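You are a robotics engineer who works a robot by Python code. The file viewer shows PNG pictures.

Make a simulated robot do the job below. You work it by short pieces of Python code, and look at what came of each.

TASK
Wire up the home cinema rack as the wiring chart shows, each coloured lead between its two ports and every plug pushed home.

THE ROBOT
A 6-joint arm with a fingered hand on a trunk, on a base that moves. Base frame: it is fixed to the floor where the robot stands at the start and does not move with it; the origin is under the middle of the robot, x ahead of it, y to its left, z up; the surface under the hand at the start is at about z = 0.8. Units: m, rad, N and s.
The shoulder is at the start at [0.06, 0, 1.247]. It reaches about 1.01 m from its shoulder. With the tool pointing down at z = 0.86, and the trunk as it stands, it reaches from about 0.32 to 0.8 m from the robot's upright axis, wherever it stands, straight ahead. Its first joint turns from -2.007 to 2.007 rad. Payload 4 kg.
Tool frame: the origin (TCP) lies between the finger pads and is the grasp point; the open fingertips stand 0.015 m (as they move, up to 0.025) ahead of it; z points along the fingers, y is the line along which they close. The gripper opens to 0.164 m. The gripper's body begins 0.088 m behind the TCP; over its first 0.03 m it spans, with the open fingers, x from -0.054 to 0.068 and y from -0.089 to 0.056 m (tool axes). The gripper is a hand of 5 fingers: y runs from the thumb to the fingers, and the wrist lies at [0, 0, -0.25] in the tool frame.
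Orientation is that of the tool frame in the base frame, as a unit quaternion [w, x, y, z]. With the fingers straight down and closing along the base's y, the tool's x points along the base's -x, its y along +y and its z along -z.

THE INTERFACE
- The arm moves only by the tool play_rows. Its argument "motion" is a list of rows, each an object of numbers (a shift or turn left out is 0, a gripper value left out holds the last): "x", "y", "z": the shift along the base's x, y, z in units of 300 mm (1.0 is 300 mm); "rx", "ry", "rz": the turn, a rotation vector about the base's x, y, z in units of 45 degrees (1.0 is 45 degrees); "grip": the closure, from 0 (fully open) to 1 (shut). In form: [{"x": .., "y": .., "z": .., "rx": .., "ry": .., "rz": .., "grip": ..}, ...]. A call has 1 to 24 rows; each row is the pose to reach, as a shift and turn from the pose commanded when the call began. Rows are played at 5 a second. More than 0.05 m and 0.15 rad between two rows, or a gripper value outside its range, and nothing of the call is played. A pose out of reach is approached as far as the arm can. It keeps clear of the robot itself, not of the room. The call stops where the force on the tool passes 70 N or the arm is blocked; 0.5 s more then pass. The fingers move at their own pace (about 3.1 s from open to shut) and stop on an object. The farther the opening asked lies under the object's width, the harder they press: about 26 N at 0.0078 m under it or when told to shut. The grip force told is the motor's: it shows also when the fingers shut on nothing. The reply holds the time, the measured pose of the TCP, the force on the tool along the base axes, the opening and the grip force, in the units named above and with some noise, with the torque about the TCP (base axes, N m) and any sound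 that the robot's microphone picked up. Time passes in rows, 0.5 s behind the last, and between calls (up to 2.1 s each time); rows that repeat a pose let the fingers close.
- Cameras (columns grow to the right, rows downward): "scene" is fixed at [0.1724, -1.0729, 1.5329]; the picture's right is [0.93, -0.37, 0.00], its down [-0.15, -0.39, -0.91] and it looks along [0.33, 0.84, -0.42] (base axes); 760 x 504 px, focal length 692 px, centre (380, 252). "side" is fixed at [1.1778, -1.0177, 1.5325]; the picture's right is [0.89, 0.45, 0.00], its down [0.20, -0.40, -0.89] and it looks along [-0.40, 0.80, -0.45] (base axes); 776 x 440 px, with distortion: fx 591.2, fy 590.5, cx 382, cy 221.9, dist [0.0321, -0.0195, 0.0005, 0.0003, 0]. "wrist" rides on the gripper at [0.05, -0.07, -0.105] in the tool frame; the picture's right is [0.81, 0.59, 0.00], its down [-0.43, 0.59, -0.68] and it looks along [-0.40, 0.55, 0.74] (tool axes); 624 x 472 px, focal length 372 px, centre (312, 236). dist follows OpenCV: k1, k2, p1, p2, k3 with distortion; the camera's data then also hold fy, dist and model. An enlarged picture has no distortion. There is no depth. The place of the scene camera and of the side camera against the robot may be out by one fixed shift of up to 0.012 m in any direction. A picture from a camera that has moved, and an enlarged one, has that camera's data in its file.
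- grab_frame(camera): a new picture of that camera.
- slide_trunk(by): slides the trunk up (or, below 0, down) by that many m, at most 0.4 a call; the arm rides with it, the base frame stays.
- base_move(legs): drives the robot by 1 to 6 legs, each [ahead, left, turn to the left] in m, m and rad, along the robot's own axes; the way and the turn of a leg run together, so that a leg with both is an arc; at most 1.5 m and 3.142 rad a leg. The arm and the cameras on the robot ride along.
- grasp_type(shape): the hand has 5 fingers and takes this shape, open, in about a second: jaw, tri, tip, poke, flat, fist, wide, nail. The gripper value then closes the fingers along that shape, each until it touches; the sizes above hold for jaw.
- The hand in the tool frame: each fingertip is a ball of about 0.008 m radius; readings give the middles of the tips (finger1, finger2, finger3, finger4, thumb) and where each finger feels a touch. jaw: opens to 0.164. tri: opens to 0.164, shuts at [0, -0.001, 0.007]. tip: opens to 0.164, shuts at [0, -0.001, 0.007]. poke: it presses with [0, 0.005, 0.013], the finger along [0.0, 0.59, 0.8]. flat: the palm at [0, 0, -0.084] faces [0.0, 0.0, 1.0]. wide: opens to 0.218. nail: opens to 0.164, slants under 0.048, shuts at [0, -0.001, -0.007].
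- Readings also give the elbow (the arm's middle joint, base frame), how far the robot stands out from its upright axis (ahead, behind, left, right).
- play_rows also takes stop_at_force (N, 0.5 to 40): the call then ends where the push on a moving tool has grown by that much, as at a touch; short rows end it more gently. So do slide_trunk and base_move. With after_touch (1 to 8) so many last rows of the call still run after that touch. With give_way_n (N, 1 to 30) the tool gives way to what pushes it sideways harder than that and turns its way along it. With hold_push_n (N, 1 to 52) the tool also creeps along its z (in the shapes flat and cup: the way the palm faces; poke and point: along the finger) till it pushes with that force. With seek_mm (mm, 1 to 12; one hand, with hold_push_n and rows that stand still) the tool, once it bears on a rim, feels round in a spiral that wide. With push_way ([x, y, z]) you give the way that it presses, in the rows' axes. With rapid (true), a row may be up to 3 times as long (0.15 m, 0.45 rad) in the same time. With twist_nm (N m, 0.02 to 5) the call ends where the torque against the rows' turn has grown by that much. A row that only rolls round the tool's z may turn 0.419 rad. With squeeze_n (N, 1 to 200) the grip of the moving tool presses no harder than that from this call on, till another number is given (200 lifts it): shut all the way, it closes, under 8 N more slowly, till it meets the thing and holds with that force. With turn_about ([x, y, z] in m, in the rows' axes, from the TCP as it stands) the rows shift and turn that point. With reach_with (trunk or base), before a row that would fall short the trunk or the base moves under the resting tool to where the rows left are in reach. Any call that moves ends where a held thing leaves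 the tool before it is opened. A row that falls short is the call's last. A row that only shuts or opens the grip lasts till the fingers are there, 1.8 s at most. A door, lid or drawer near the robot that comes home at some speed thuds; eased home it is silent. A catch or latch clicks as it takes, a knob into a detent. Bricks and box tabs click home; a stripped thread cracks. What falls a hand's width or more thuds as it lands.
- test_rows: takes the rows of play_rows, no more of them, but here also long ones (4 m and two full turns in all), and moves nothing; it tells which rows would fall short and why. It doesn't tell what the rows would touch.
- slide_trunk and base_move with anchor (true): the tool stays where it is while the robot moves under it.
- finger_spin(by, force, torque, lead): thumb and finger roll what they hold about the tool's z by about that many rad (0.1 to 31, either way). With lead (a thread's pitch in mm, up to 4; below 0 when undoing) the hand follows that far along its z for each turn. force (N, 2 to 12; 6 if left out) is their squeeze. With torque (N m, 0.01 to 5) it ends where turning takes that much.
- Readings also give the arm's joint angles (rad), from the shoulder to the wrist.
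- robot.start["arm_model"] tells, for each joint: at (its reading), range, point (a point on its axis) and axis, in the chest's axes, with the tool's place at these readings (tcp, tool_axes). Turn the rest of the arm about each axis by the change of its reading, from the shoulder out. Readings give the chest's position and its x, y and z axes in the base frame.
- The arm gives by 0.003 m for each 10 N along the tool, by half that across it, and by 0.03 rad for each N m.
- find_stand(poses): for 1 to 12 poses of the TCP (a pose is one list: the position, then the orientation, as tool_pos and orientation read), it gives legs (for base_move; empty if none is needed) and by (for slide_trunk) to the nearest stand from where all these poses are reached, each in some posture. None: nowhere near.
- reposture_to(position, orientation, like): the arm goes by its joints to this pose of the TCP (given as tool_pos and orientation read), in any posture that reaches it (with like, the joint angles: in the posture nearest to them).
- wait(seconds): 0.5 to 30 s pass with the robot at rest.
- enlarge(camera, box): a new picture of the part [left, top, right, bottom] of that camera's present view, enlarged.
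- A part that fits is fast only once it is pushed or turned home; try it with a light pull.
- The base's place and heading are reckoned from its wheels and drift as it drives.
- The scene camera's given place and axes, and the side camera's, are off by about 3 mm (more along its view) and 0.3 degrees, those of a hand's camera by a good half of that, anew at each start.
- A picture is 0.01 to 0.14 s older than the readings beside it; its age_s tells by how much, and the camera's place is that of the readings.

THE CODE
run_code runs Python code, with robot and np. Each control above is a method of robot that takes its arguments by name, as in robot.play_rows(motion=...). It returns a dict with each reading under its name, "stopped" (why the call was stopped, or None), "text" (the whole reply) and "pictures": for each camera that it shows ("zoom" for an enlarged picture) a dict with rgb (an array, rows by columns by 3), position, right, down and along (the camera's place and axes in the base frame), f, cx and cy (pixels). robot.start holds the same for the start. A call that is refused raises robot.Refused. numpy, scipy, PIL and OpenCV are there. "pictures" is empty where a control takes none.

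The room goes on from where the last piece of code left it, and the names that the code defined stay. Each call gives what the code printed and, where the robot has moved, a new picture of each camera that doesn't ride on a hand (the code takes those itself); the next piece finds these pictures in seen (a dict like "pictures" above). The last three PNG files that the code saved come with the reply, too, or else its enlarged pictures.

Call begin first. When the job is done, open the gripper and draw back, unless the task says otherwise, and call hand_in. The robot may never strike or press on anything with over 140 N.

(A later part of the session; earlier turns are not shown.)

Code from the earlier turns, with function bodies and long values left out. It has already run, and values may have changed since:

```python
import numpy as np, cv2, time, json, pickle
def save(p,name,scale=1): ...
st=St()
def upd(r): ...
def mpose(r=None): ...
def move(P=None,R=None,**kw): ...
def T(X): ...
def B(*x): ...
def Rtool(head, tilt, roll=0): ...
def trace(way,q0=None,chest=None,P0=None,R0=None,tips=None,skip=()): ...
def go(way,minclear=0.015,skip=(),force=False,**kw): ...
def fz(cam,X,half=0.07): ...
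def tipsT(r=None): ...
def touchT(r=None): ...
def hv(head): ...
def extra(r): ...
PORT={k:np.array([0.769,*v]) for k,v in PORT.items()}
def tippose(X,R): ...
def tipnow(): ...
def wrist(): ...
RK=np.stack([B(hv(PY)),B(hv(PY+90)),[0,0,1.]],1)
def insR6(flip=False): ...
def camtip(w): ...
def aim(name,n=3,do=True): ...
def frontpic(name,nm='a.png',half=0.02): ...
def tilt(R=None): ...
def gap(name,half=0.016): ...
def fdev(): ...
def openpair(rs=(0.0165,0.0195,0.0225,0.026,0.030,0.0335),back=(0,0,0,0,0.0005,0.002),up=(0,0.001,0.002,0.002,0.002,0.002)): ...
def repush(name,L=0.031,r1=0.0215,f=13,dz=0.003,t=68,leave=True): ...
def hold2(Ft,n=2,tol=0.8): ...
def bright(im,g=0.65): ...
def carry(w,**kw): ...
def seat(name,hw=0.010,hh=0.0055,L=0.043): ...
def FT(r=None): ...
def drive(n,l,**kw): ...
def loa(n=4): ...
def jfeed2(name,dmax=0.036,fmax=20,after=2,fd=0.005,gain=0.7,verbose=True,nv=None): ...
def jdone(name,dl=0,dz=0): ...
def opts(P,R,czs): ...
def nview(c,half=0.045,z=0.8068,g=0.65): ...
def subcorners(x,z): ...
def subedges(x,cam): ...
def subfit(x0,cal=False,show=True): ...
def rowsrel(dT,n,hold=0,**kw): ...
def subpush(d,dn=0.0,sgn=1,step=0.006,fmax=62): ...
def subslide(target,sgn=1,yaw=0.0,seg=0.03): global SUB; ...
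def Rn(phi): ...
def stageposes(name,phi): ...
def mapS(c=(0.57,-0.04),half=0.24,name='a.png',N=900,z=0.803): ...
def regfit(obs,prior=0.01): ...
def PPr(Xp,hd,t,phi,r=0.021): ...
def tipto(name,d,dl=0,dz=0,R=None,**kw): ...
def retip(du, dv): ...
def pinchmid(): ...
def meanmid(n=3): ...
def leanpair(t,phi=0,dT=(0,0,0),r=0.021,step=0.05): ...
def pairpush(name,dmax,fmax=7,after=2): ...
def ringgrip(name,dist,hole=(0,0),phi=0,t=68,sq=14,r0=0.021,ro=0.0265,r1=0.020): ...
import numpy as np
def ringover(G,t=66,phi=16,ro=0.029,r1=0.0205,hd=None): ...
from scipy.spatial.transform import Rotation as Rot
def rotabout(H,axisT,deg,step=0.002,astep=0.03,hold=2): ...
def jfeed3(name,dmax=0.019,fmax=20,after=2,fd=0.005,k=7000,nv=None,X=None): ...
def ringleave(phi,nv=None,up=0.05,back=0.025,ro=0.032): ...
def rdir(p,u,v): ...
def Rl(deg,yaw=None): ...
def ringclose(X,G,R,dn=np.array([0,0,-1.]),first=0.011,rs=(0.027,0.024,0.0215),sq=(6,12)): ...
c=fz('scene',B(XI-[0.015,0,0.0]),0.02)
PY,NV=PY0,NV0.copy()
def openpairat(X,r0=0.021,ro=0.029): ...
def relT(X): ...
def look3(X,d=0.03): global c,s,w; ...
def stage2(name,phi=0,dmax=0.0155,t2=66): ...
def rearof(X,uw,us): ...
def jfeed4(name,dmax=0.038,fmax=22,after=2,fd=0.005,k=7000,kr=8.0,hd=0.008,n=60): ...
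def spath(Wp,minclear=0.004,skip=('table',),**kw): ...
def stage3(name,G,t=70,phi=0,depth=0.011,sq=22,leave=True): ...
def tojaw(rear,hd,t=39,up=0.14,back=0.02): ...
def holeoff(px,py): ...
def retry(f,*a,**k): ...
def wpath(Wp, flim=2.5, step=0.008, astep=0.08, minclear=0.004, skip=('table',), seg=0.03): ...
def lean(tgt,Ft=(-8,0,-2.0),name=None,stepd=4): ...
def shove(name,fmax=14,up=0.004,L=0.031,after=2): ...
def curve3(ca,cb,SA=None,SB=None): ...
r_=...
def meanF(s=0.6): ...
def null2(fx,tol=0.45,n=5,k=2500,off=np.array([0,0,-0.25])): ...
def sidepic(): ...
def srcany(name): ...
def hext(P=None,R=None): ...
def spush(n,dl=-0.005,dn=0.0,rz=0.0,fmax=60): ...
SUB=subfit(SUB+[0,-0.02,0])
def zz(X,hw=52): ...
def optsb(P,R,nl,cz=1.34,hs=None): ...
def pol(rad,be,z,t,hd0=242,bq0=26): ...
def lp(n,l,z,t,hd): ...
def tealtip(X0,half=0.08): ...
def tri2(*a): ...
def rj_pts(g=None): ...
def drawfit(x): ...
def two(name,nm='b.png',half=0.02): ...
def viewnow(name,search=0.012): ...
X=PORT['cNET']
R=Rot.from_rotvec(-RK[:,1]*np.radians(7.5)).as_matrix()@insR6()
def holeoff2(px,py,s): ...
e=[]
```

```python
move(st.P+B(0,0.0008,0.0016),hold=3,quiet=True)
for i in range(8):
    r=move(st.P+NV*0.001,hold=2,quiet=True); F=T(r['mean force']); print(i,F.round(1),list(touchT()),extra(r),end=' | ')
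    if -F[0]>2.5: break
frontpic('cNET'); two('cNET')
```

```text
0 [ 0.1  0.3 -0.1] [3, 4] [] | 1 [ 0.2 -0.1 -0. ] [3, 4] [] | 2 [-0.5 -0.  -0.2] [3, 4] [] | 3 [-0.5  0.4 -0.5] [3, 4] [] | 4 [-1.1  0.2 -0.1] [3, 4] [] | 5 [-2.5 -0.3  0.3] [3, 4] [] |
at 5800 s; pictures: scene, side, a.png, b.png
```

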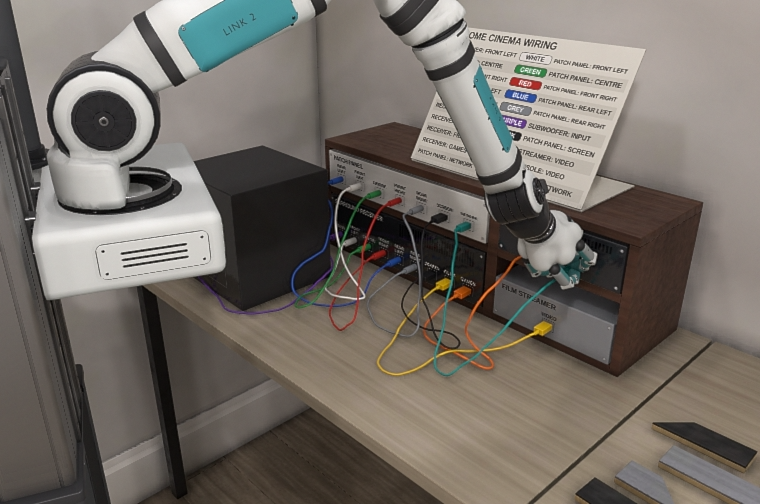

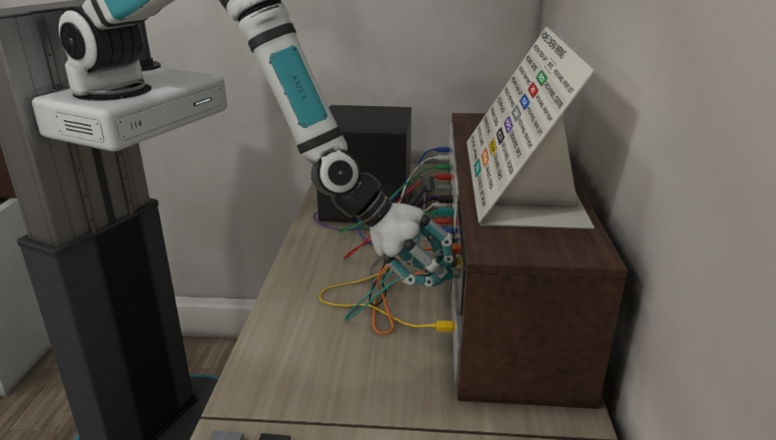

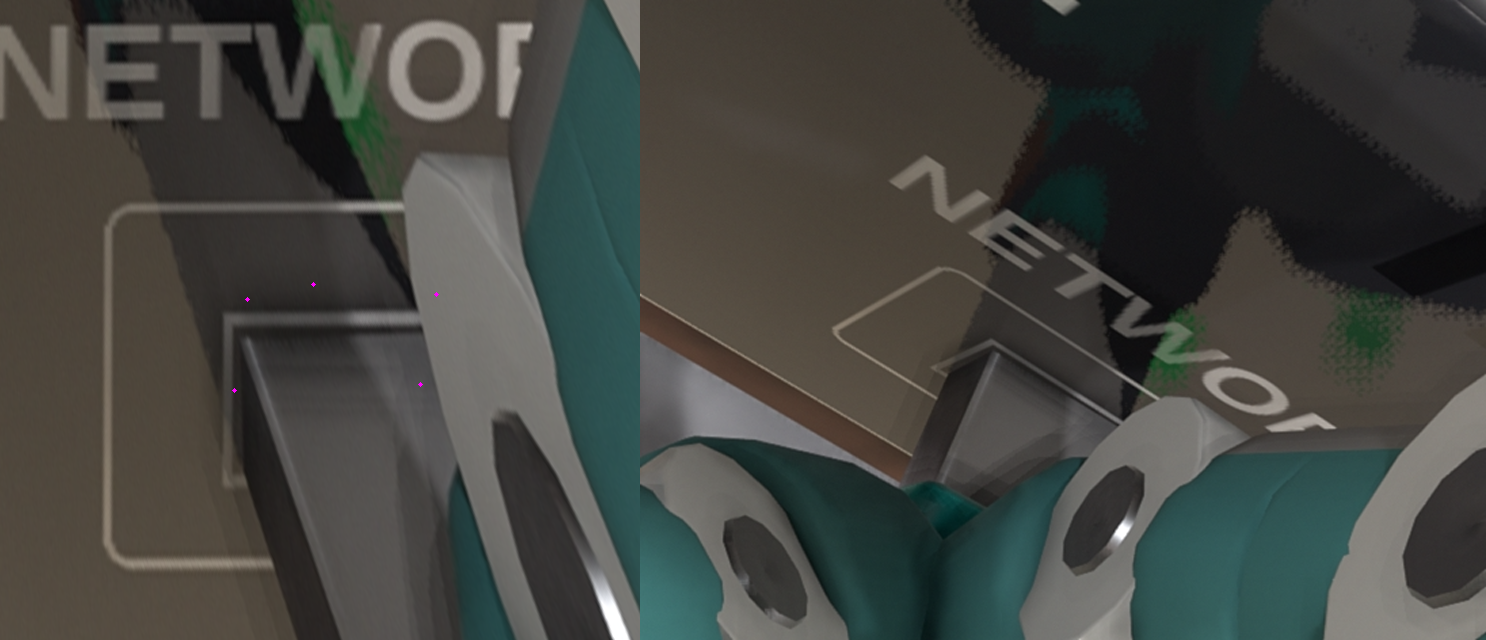

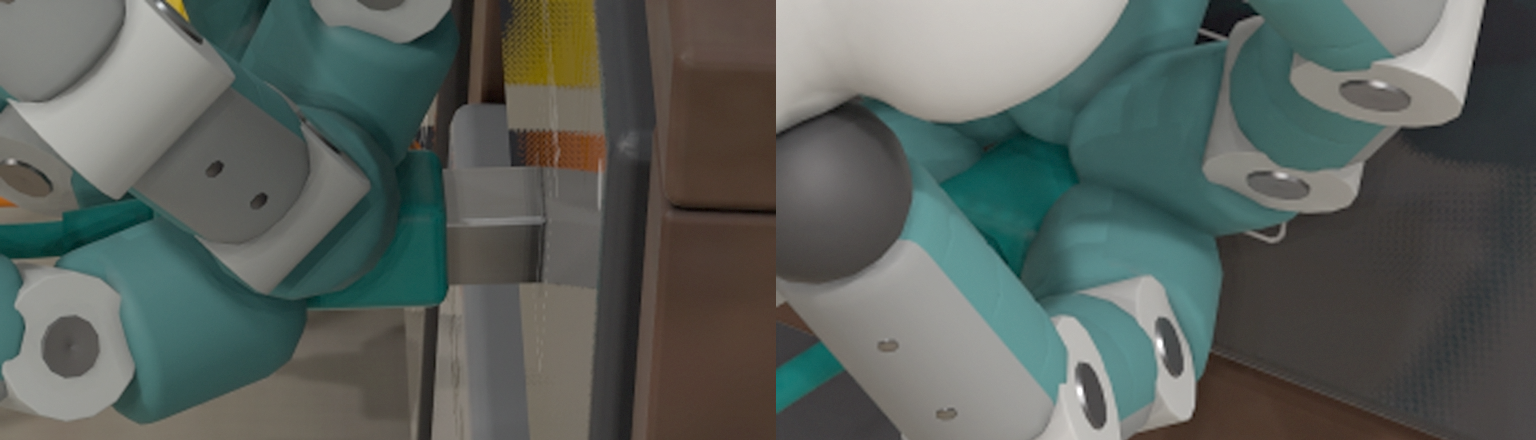

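```python
for i in range(4):
    r=move(st.P+NV*0.0007+[0,0,0.0008],hold=3,quiet=True); F=T(r['mean force']); print(i,F.round(1),list(touchT()),extra(r),end=' | ')
    if -F[0]>6 or abs(F[2])>3: break
frontpic('cNET'); two('cNET'); print(((tipsT()[2:4]-X)*1000).round(1))
```

```text
0 [-2.8 -0.2  0.2] [3, 4] [] | 1 [-3.5 -0.8 -0. ] [3, 4] [] | 2 [-4.2  0.4 -0.7] [3, 4] [] | 3 [-2.8  0.  -0.5] [3, 4] [] | [[-34.7 -13.4   2.8]
 [-33.7  12.4   1.7]]
at 5804 s; pictures: scene, side, a.png, b.png
```

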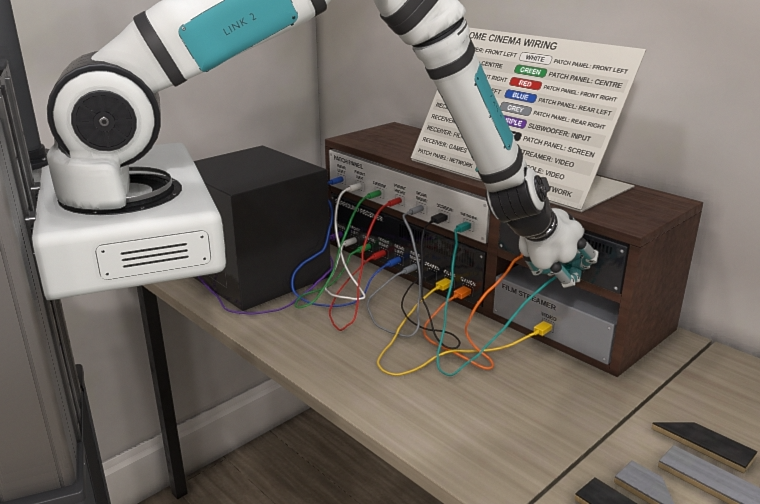

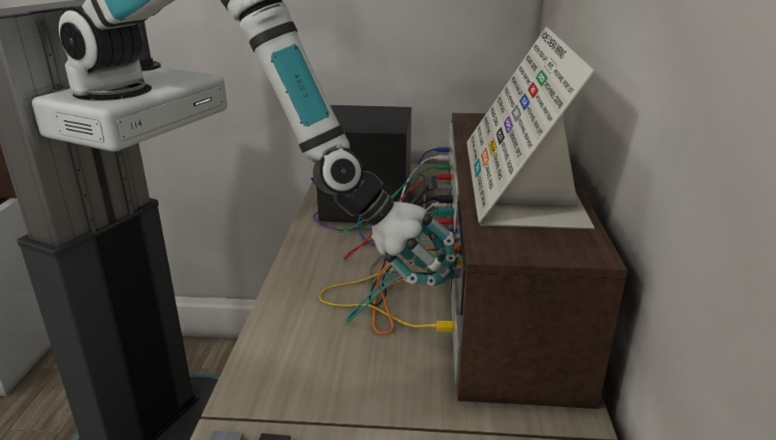

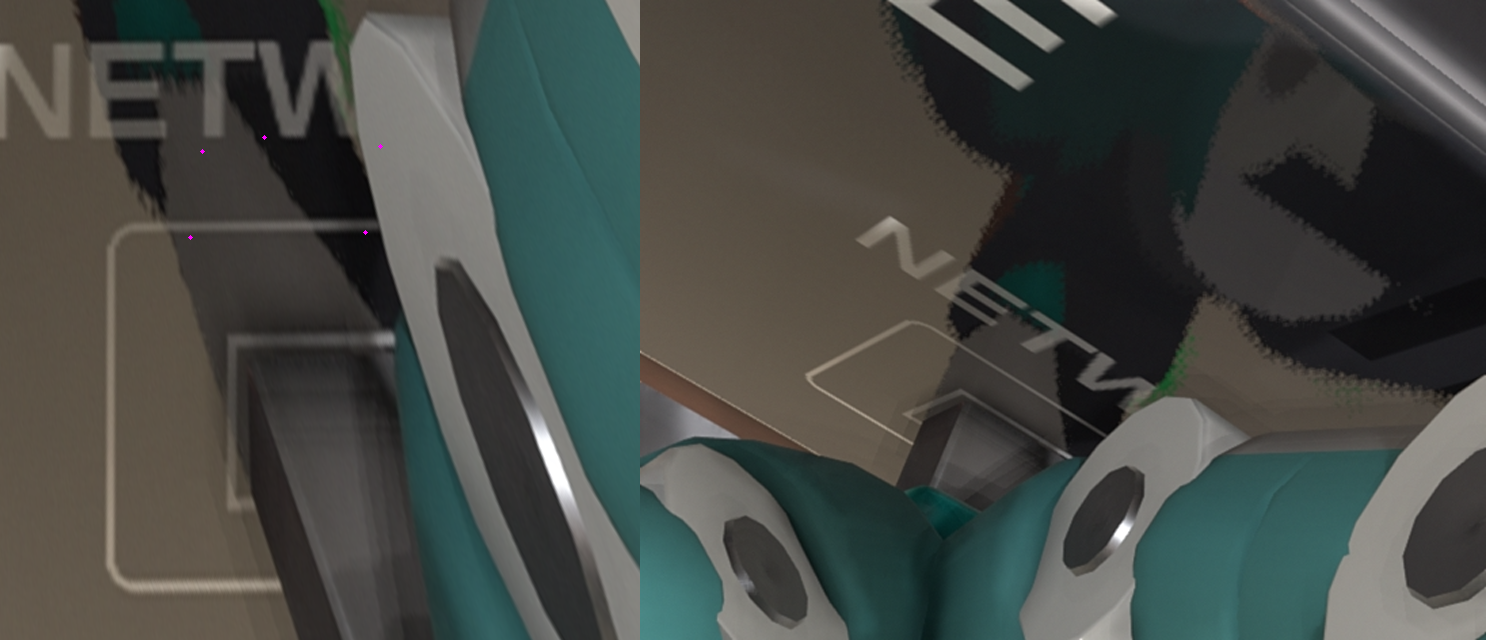

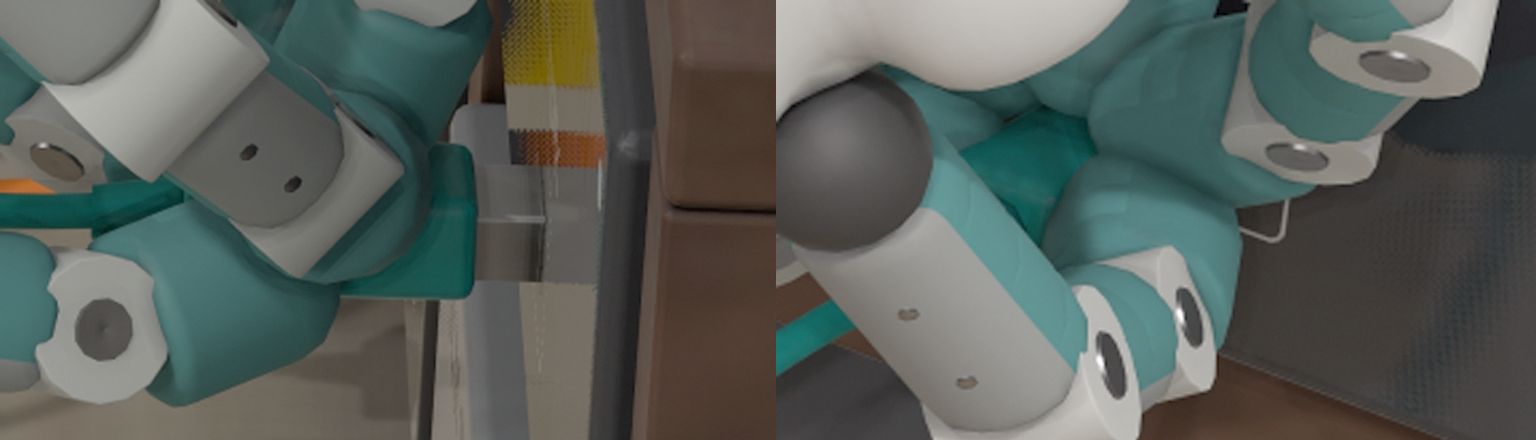

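```python
lean(58,Ft=(-3.5,0,-0.8),stepd=3)
two('cNET'); print(((tipsT()[2:4]-X)*1000).round(1),touchT(),st.r['grip_force'])
```

```text
[(49, [-4.0, -0.0, -0.8], False), (52, [-3.2, -0.2, -0.8], True), (55, [-4.4, 0.1, -0.6], False), (58, [-3.9, 0.3, -1.6], False)]
[[-33.3 -12.5   5.3]
 [-32.2  13.3   4.6]] {3: [0.7382, -0.5156, 0.9966], 4: [0.738, -0.4985, 0.9965]} 17.8
at 5815 s; pictures: scene, side, b.png
```

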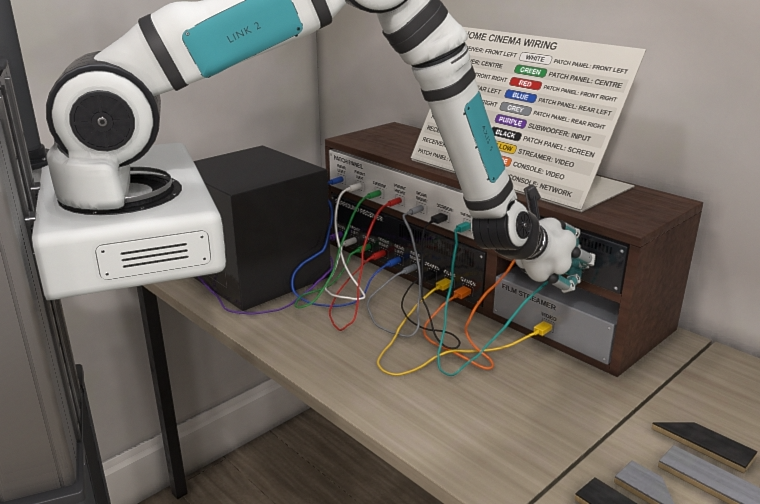

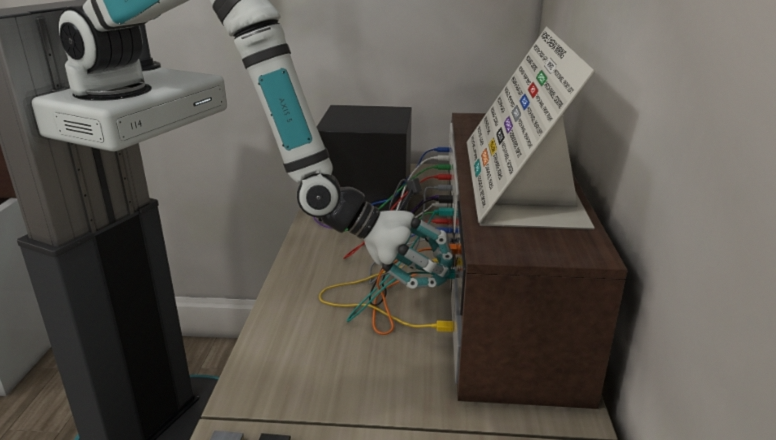

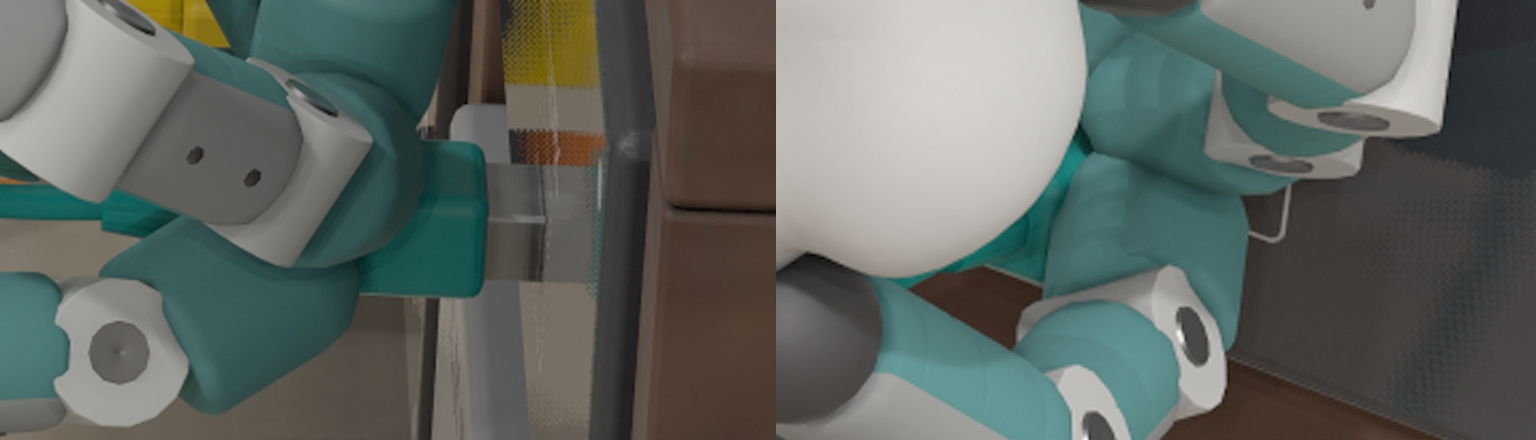

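```python
Pm,Rm=mpose(); st.tip=Rm.T@(B(X+[0.0064,0,0])-Pm); st.f0=np.array(st.r['fingertips'])
ok=jfeed4('cNET',dmax=0.017,fmax=18,after=2,hd=0.002,n=25); print(ok,touchT()); two('cNET')
```

```text
6.4 [-3.4, 0.2, -1.6] [-0.01, -0.01] | 7.6 [-6.1, 0.3, -0.6] [-0.02, -0.02] | 7.6 [-6.7, -0.1, -1.0] [-0.01, -0.01] | 7.4 [-7.7, 0.5, -0.5] [-0.02, -0.02] | 7.9 [-8.8, -0.1, -0.3] [0.01, 0.02] | 8.5 [-10.4, -0.0, 0.5] [0.02, 0.02] | 8.9 [-10.9, -0.5, 0.4] [0.04, -0.02] | 8.7 [-12.0, -0.0, 0.5] [0.01, -0.05] | 11.9 [-10.1, 0.1, 0.5] [-0.01, 0.03] | 11.5 [-9.1, -0.4, 0.1] [-0.06, 0.02]['heard: snap', 'stopped in row 3: the held thing left the tool; the commanded pose is now the measured one'] | 11.6 [-3.8, 0.6, -0.7] [-0.02, -0.03] | 11.8 [-5.9, 0.2, 0.0] [0.0, -0.02] snap tilt 58.1
True {3: [0.7439, -0.517, 0.9949], 4: [0.7442, -0.5001, 0.9938]}
at 5826 s; pictures: scene, side, b.png
```

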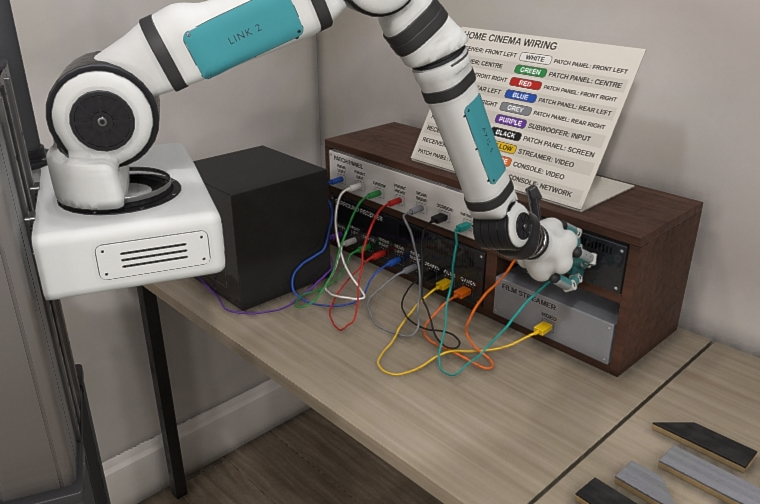

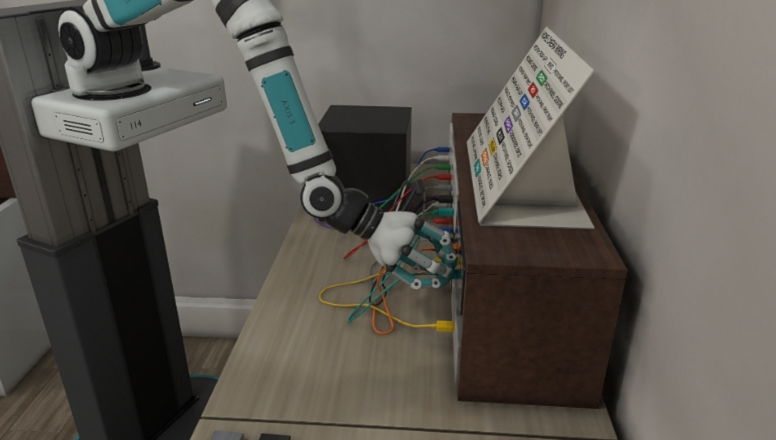

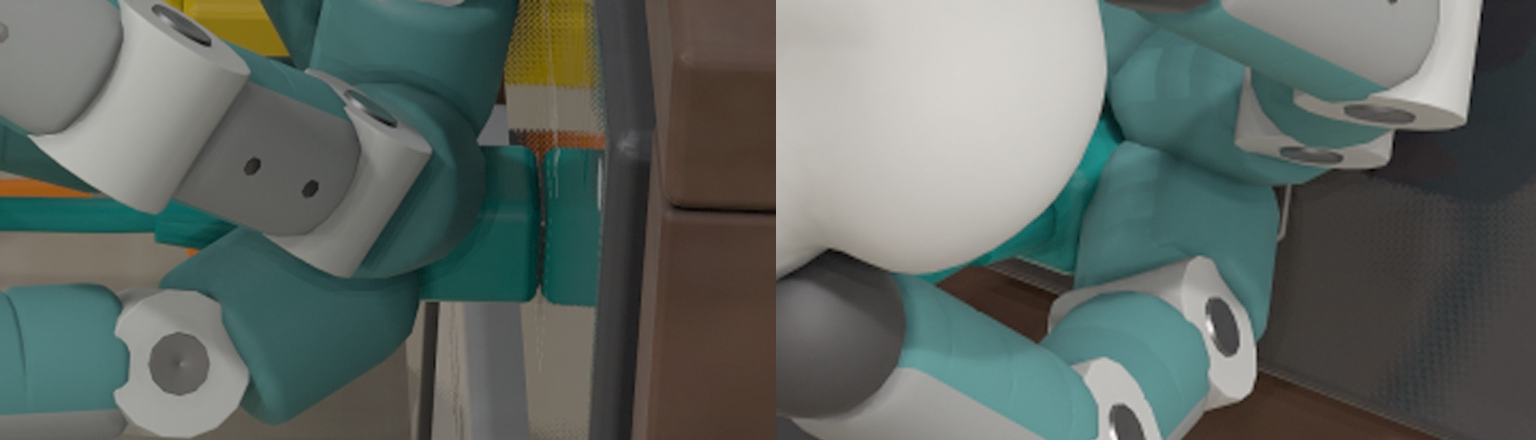

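```python
lean(74); print('pair',((tipsT()[2:4]-X)*1000).round(1).tolist(),hold2((-3,0,-1.0),n=3).round(1),touchT())
g0=gap('cNET',0.024)
openpair(rs=(0.0185,0.021,0.0235,0.0265,0.031),back=(0,0,0,0,0.001),up=(0,0.001,0.002,0.002,0.002))
save(np.hstack([bright(g0,0.7),bright(gap('cNET',0.024),0.7)]),'b.png'); save(bright(wrist()['rgb'],0.7),'a.png')
```

```text
[(62, [-7.3, 0.1, -0.6], False), (66, [-6.9, -0.2, -2.0], False), (70, [-8.1, -0.6, -2.0], False), (74, [-8.4, 0.4, -0.6], False)]
pair [[-24.7, -14.2, 4.0], [-25.0, 12.4, 4.6]] [-1.9 -1.5 -1.3] {3: [0.7445, -0.5174, 0.9969], 4: [0.7453, -0.4993, 0.9959]}
open 0.0449 [-0.9 -0.5 -1. ] {1: [0.7662, -0.5046, 1.0471]} []
at 5843 s; pictures: scene, side, b.png, a.png
```

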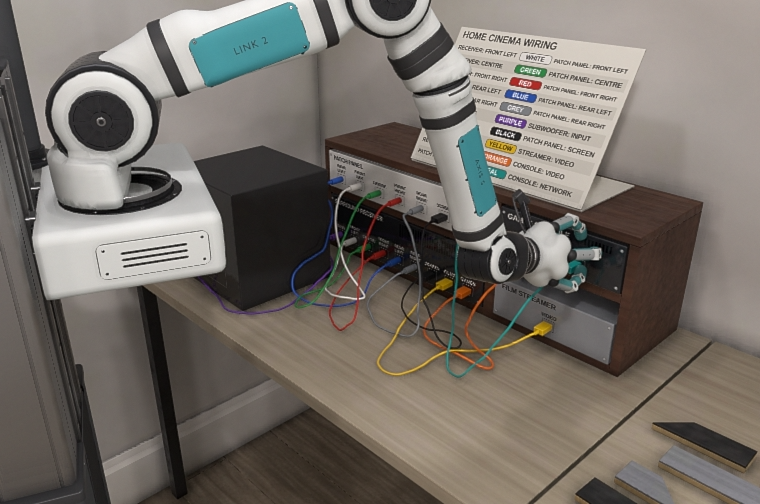

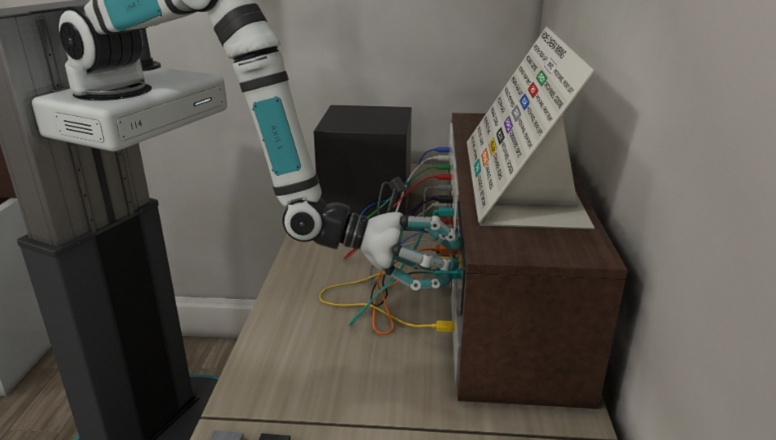

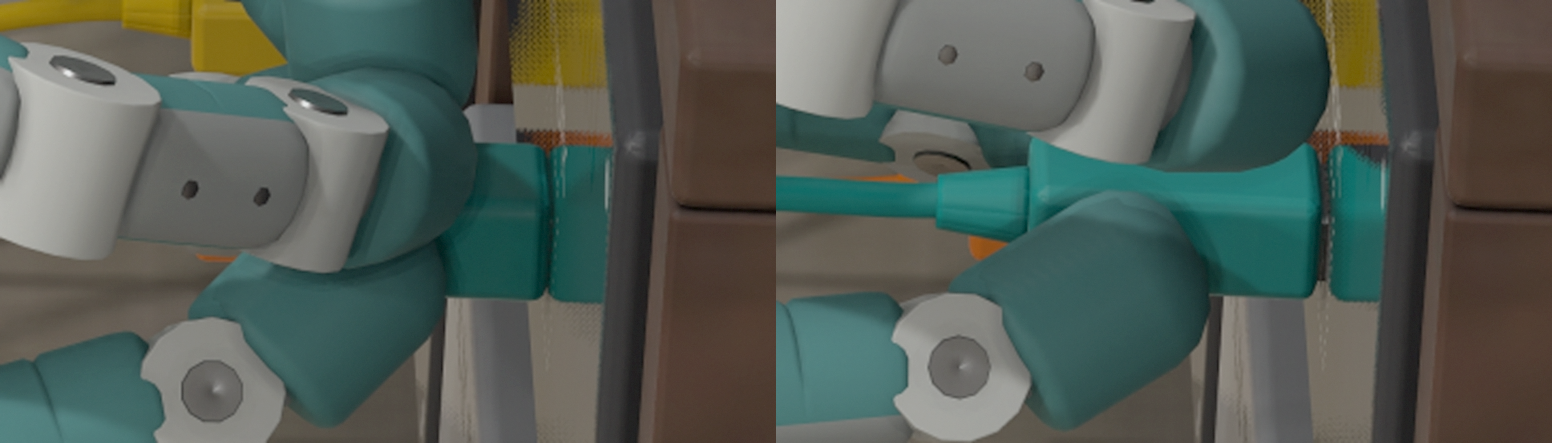

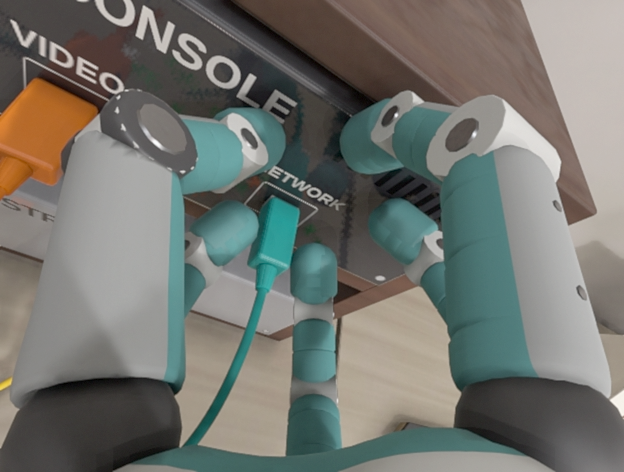

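```python
repush('cNET',L=0.0335,r1=0.0205,f=13,dz=0.004,t=76,leave=True); seat('cNET',hw=0.0075,hh=0.006)
save(np.hstack([bright(gap('cNET',0.024),0.7),bright(gap('cVID',0.024),0.7)]),'a.png')
```

```text
behind {} [[-46.7, -9.7, 5.2], [-46.2, 13.5, 4.9]]
[(-44.6, -0.3), (-45.9, -1.1), (-45.8, -4.0), (-46.0, -5.9), (-45.4, -8.9), (-44.2, -11.0), (-44.0, -13.7)] [-13.7  -2.4  -0.5] {3: [0.7338, -0.5142, 0.9919]}
[[-14.4, -2.6, -0.8], [-15.1, -1.5, -1.3], [-15.1, -1.5, -1.6], [-14.0, -1.1, -2.5]] [-16.   -1.8  -3.6] []
left None {}
at 5863 s; pictures: scene, side, b.png, a.png
```

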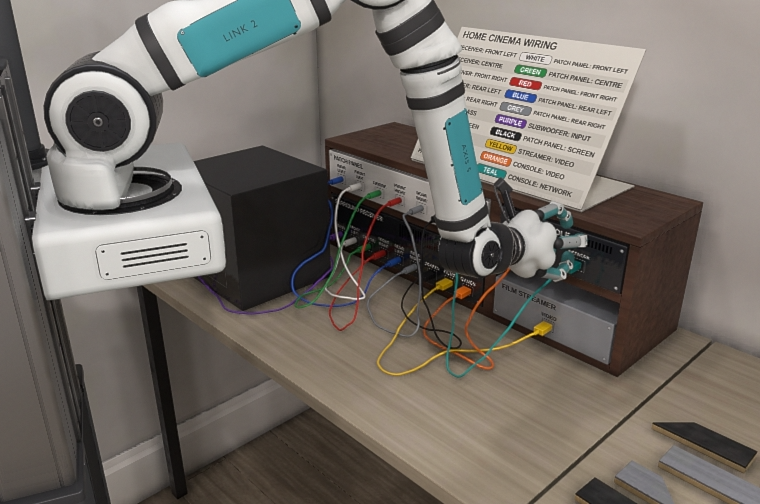

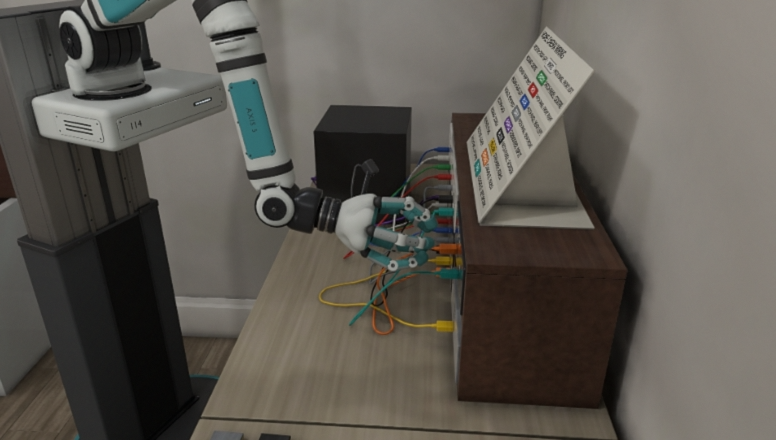

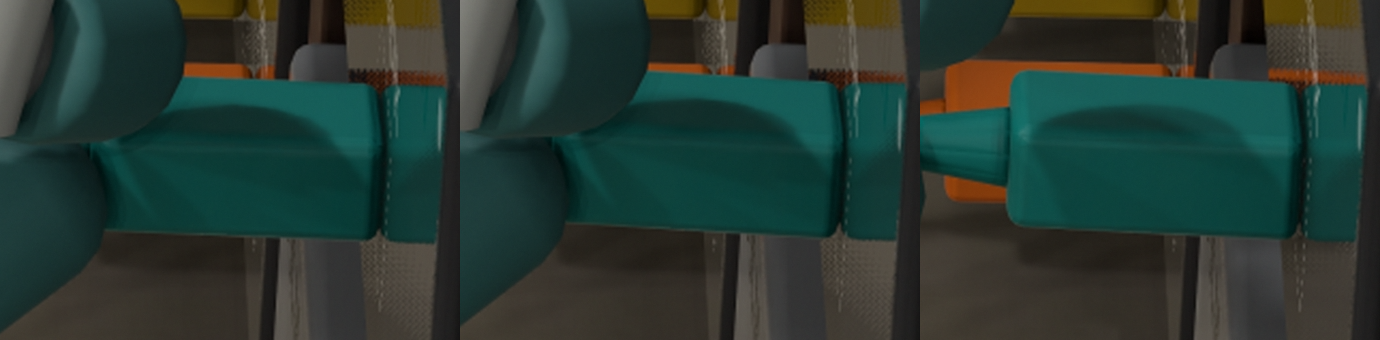

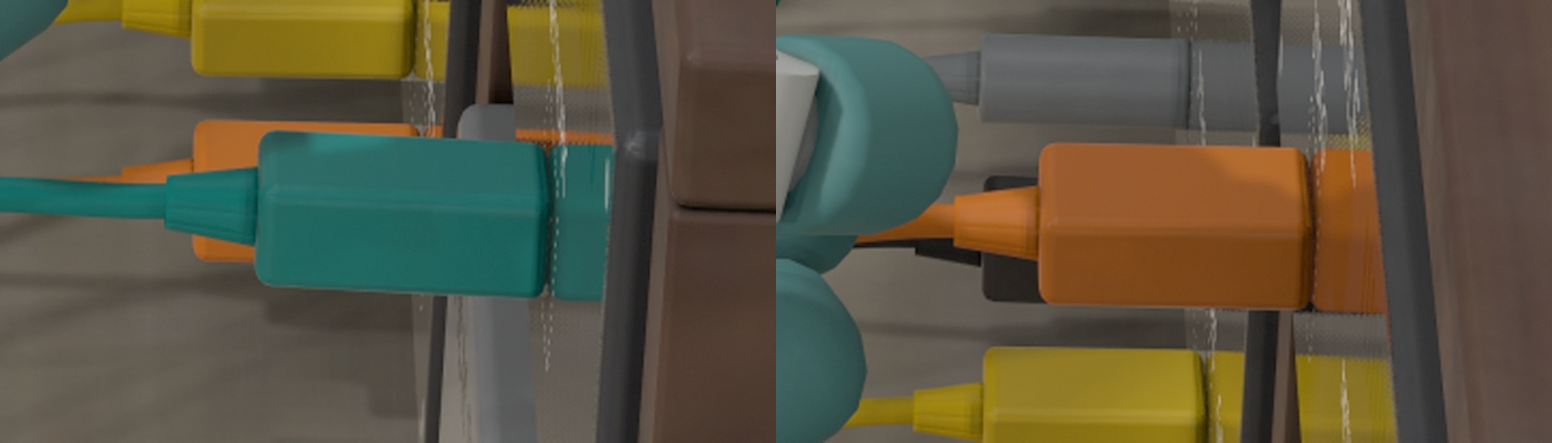

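```python
wpath([(st.P+B(-0.05,0,0.06),st.R),(B(0.60,-0.55,1.22),Rtool(-10,62,-72))],step=0.015,astep=0.1,seg=0.06)
print(list(PORT.keys()))
names=['pRL','pFL','pC','pFR','pRR','pSCR','pNET','cVID','cNET','sVID','rBASS','rFL','rC','rFR','rRL','rRR','rSCR','rFILMS','rGAMES']
ims=[]
for n_ in names:
    g=bright(gap(n_,0.024),0.6)[90:350,200:640].copy(); cv2.putText(g,n_,(5,22),0,0.8,(255,255,0),2,cv2.LINE_AA); ims.append(g)
ims.append(np.zeros_like(ims[0]))
save(np.vstack([np.hstack(ims[0:4]),np.hstack(ims[4:8]),np.hstack(ims[8:12])]),'a.png'); save(np.vstack([np.hstack(ims[12:16]),np.hstack(ims[16:20])]),'b.png')
```

```text
[ 0.6 -0.1  0.1] [] | [ 0.8 -0.   0. ] [] | 
['rGAMES', 'rFILMS', 'rSCR', 'rRR', 'rRL', 'rFR', 'rC', 'rFL', 'rBASS', 'pNET', 'pSCR', 'pRR', 'pFR', 'pC', 'pFL', 'pRL', 'sVID', 'cVID', 'cNET', 'INPUT']
at 5868 s; pictures: scene, side, a.png, b.png
```

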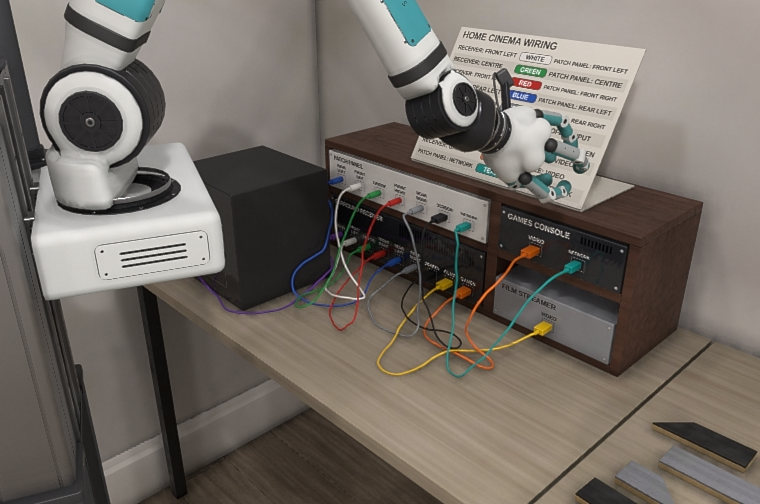

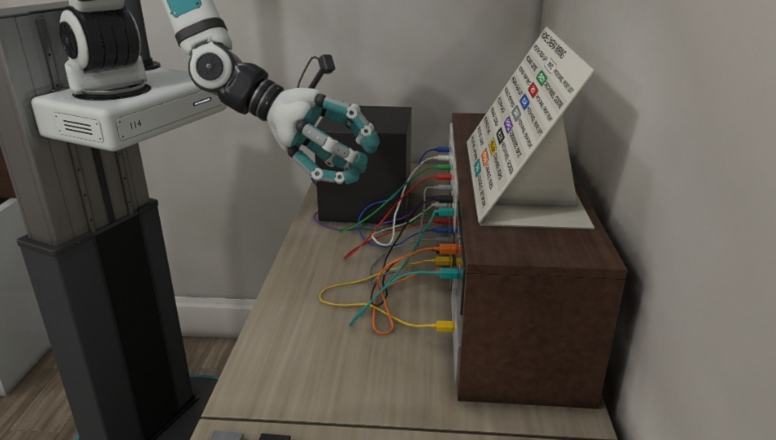

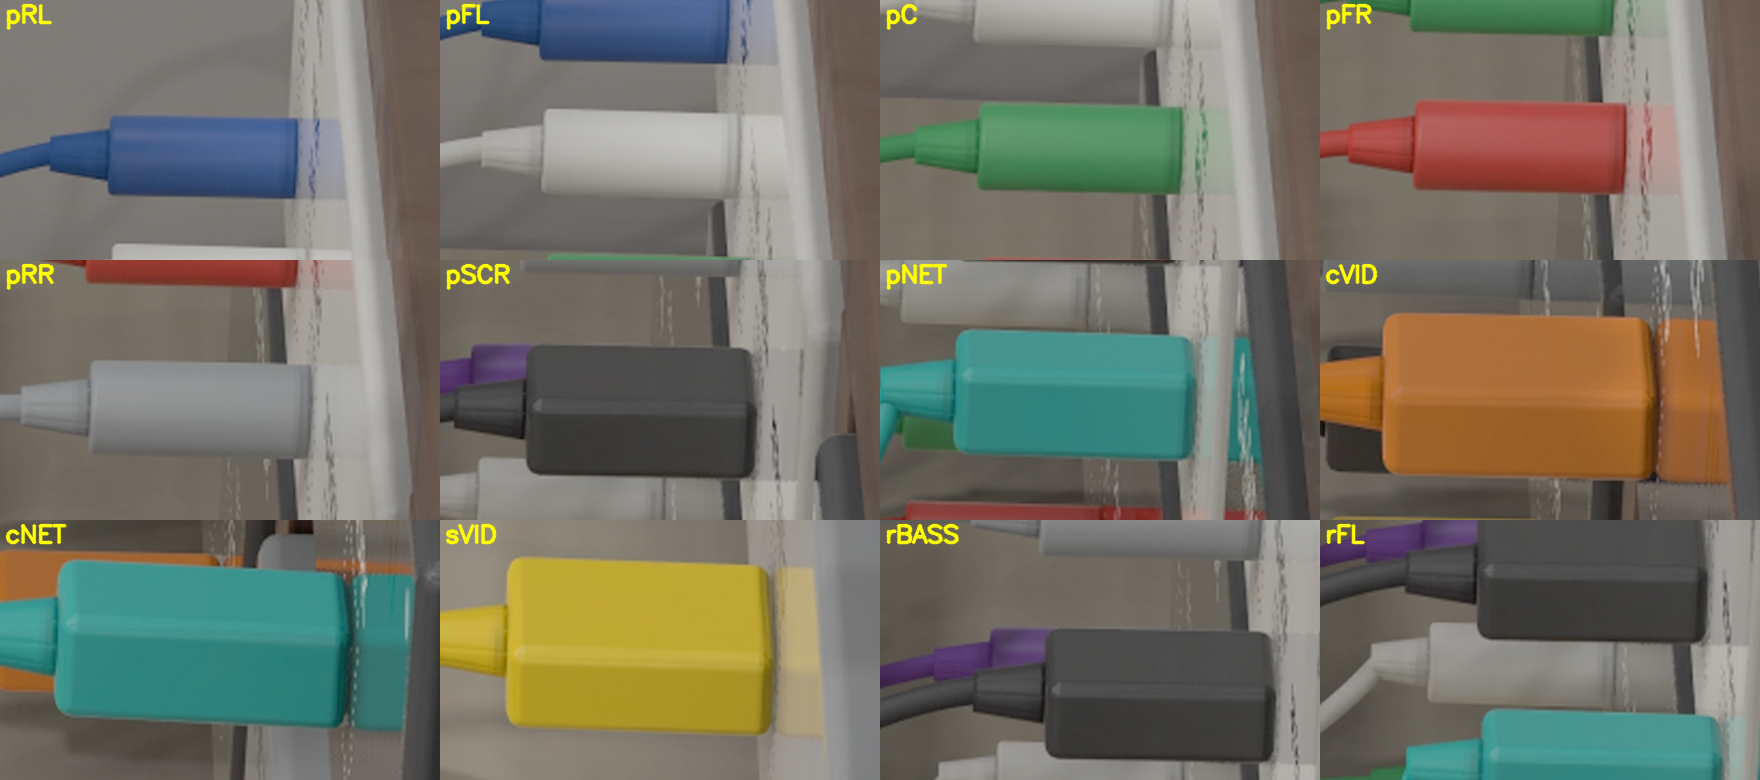

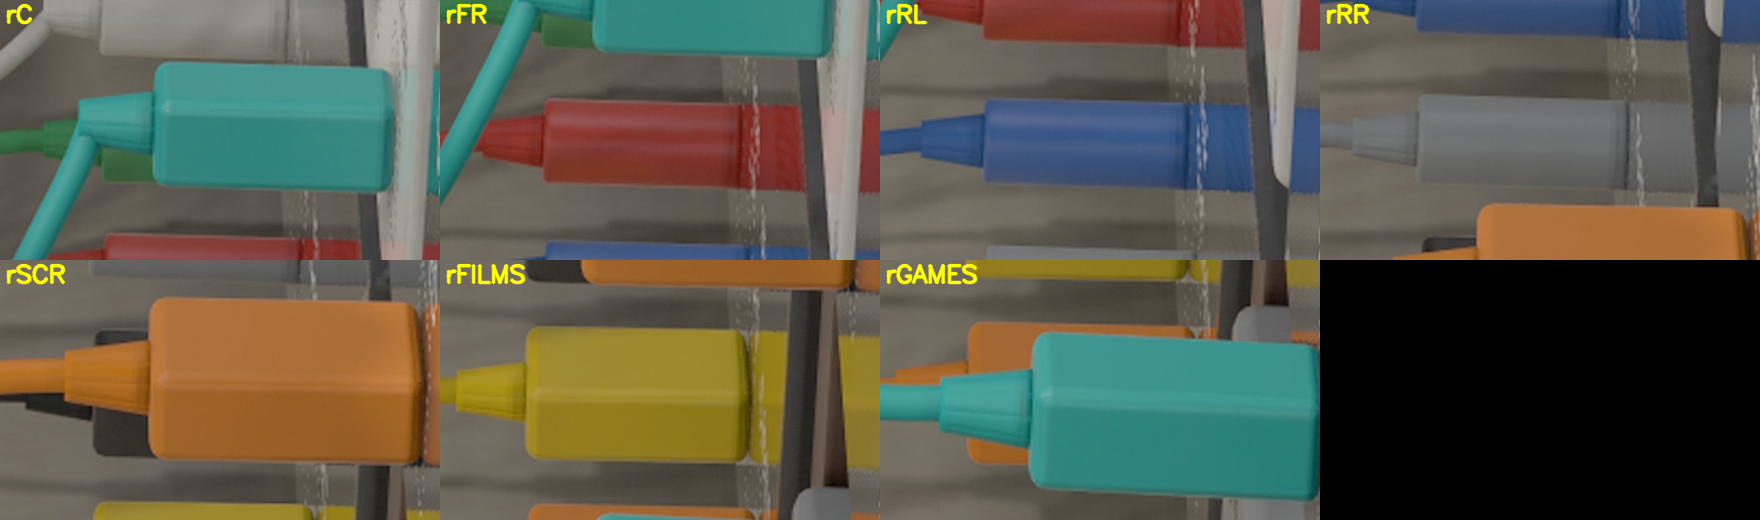

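```python
spath([(B(0.52,-0.62,1.32),Rtool(-25,55,-72))],step=0.025)
drive(0.0,0.0); print(T(st.P).round(3),np.round(st.r['joint angles'],2))
spath([(B(0.55,-0.20,1.42),Rtool(-10,45,-60))],step=0.025)
SUB=subfit(SUB,show=False)
c=fz('scene',B(0.86,-0.29,1.22),0.2); r_=fz('scene',B(0.76,-0.06,0.91),0.17); g_=fz('scene',B(0.76,-0.40,0.92),0.17); i_=fz('scene',B(0.40,0.173,0.879),0.04)
save(np.vstack([np.hstack([bright(c['rgb'],0.8),bright(r_['rgb'],0.6)]),np.hstack([bright(g_['rgb'],0.7),bright(i_['rgb'],0.6)])]),'a.png')
```

```text
Traceback (most recent call last):
  File "code689", line 1, in <module>
    spath([(B(0.52,-0.62,1.32),Rtool(-25,55,-72))],step=0.025)
    ~~~~~^^^^^^^^^^^^^^^^^^^^^^^^^^^^^^^^^^^^^^^^^^^^^^^^^^^^^
  File "code461", line 4, in spath
    if tr['margin']<0.02 or any(v[0]<minclear for v in tr['clear'].values()): raise Exception('bad %s'%tr)
                                                                              ^^^^^^^^^^^^^^^^^^^^^^^^^^^^
Exception: bad {'q': array([ 0.42,  0.01,  0.  ,  2.26, -1.39, -0.3 ,  3.05]), 'margin': -0.05, 'maxstep': 0.16, 'err': 0.0, 'clear': {}}
at 5868 s; pictures: none, as the robot has not moved
```

```python
spath([(B(0.58,-0.56,1.28),Rtool(-25,62,-40))],step=0.025)
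drive(0.0,0.0); print(T(st.P).round(3),np.round(st.r['joint angles'],2))
Wp=[(B(0.64,-0.05,1.45),Rtool(-5,60,-40))]; print(trace(Wp))
spath(Wp,step=0.025)
SUB=subfit(SUB,show=False)
c=fz('scene',B(0.86,-0.29,1.22),0.2); r_=fz('scene',B(0.76,-0.06,0.91),0.17); g_=fz('scene',B(0.76,-0.40,0.92),0.17); i_=fz('scene',B(0.40,0.173,0.879),0.04)
save(np.vstack([np.hstack([bright(c['rgb'][:500],0.8),bright(r_['rgb'][:500],0.6)]),np.hstack([bright(g_['rgb'][:500],0.7),bright(i_['rgb'][:500],0.6)])]),'a.png')
```

```text
[-0.2 -0.   0.3] []  | 
None [] [0.0028, -0.0004, -0.015]
[ 0.568 -0.321  1.28 ] [ 0.2   0.13  0.    2.33 -0.33 -0.42  2.67]
{'q': array([-0.36, -0.18,  0.  ,  2.15,  2.71, -0.14, -0.24]), 'margin': 0.13, 'maxstep': 1.76, 'err': 0.0, 'clear': {}}
[ 0.1 -1.   0.4] []  | 
sub [0.5351 0.1698] yaw -1.4
at 5877 s; pictures: scene, side, a.png
```

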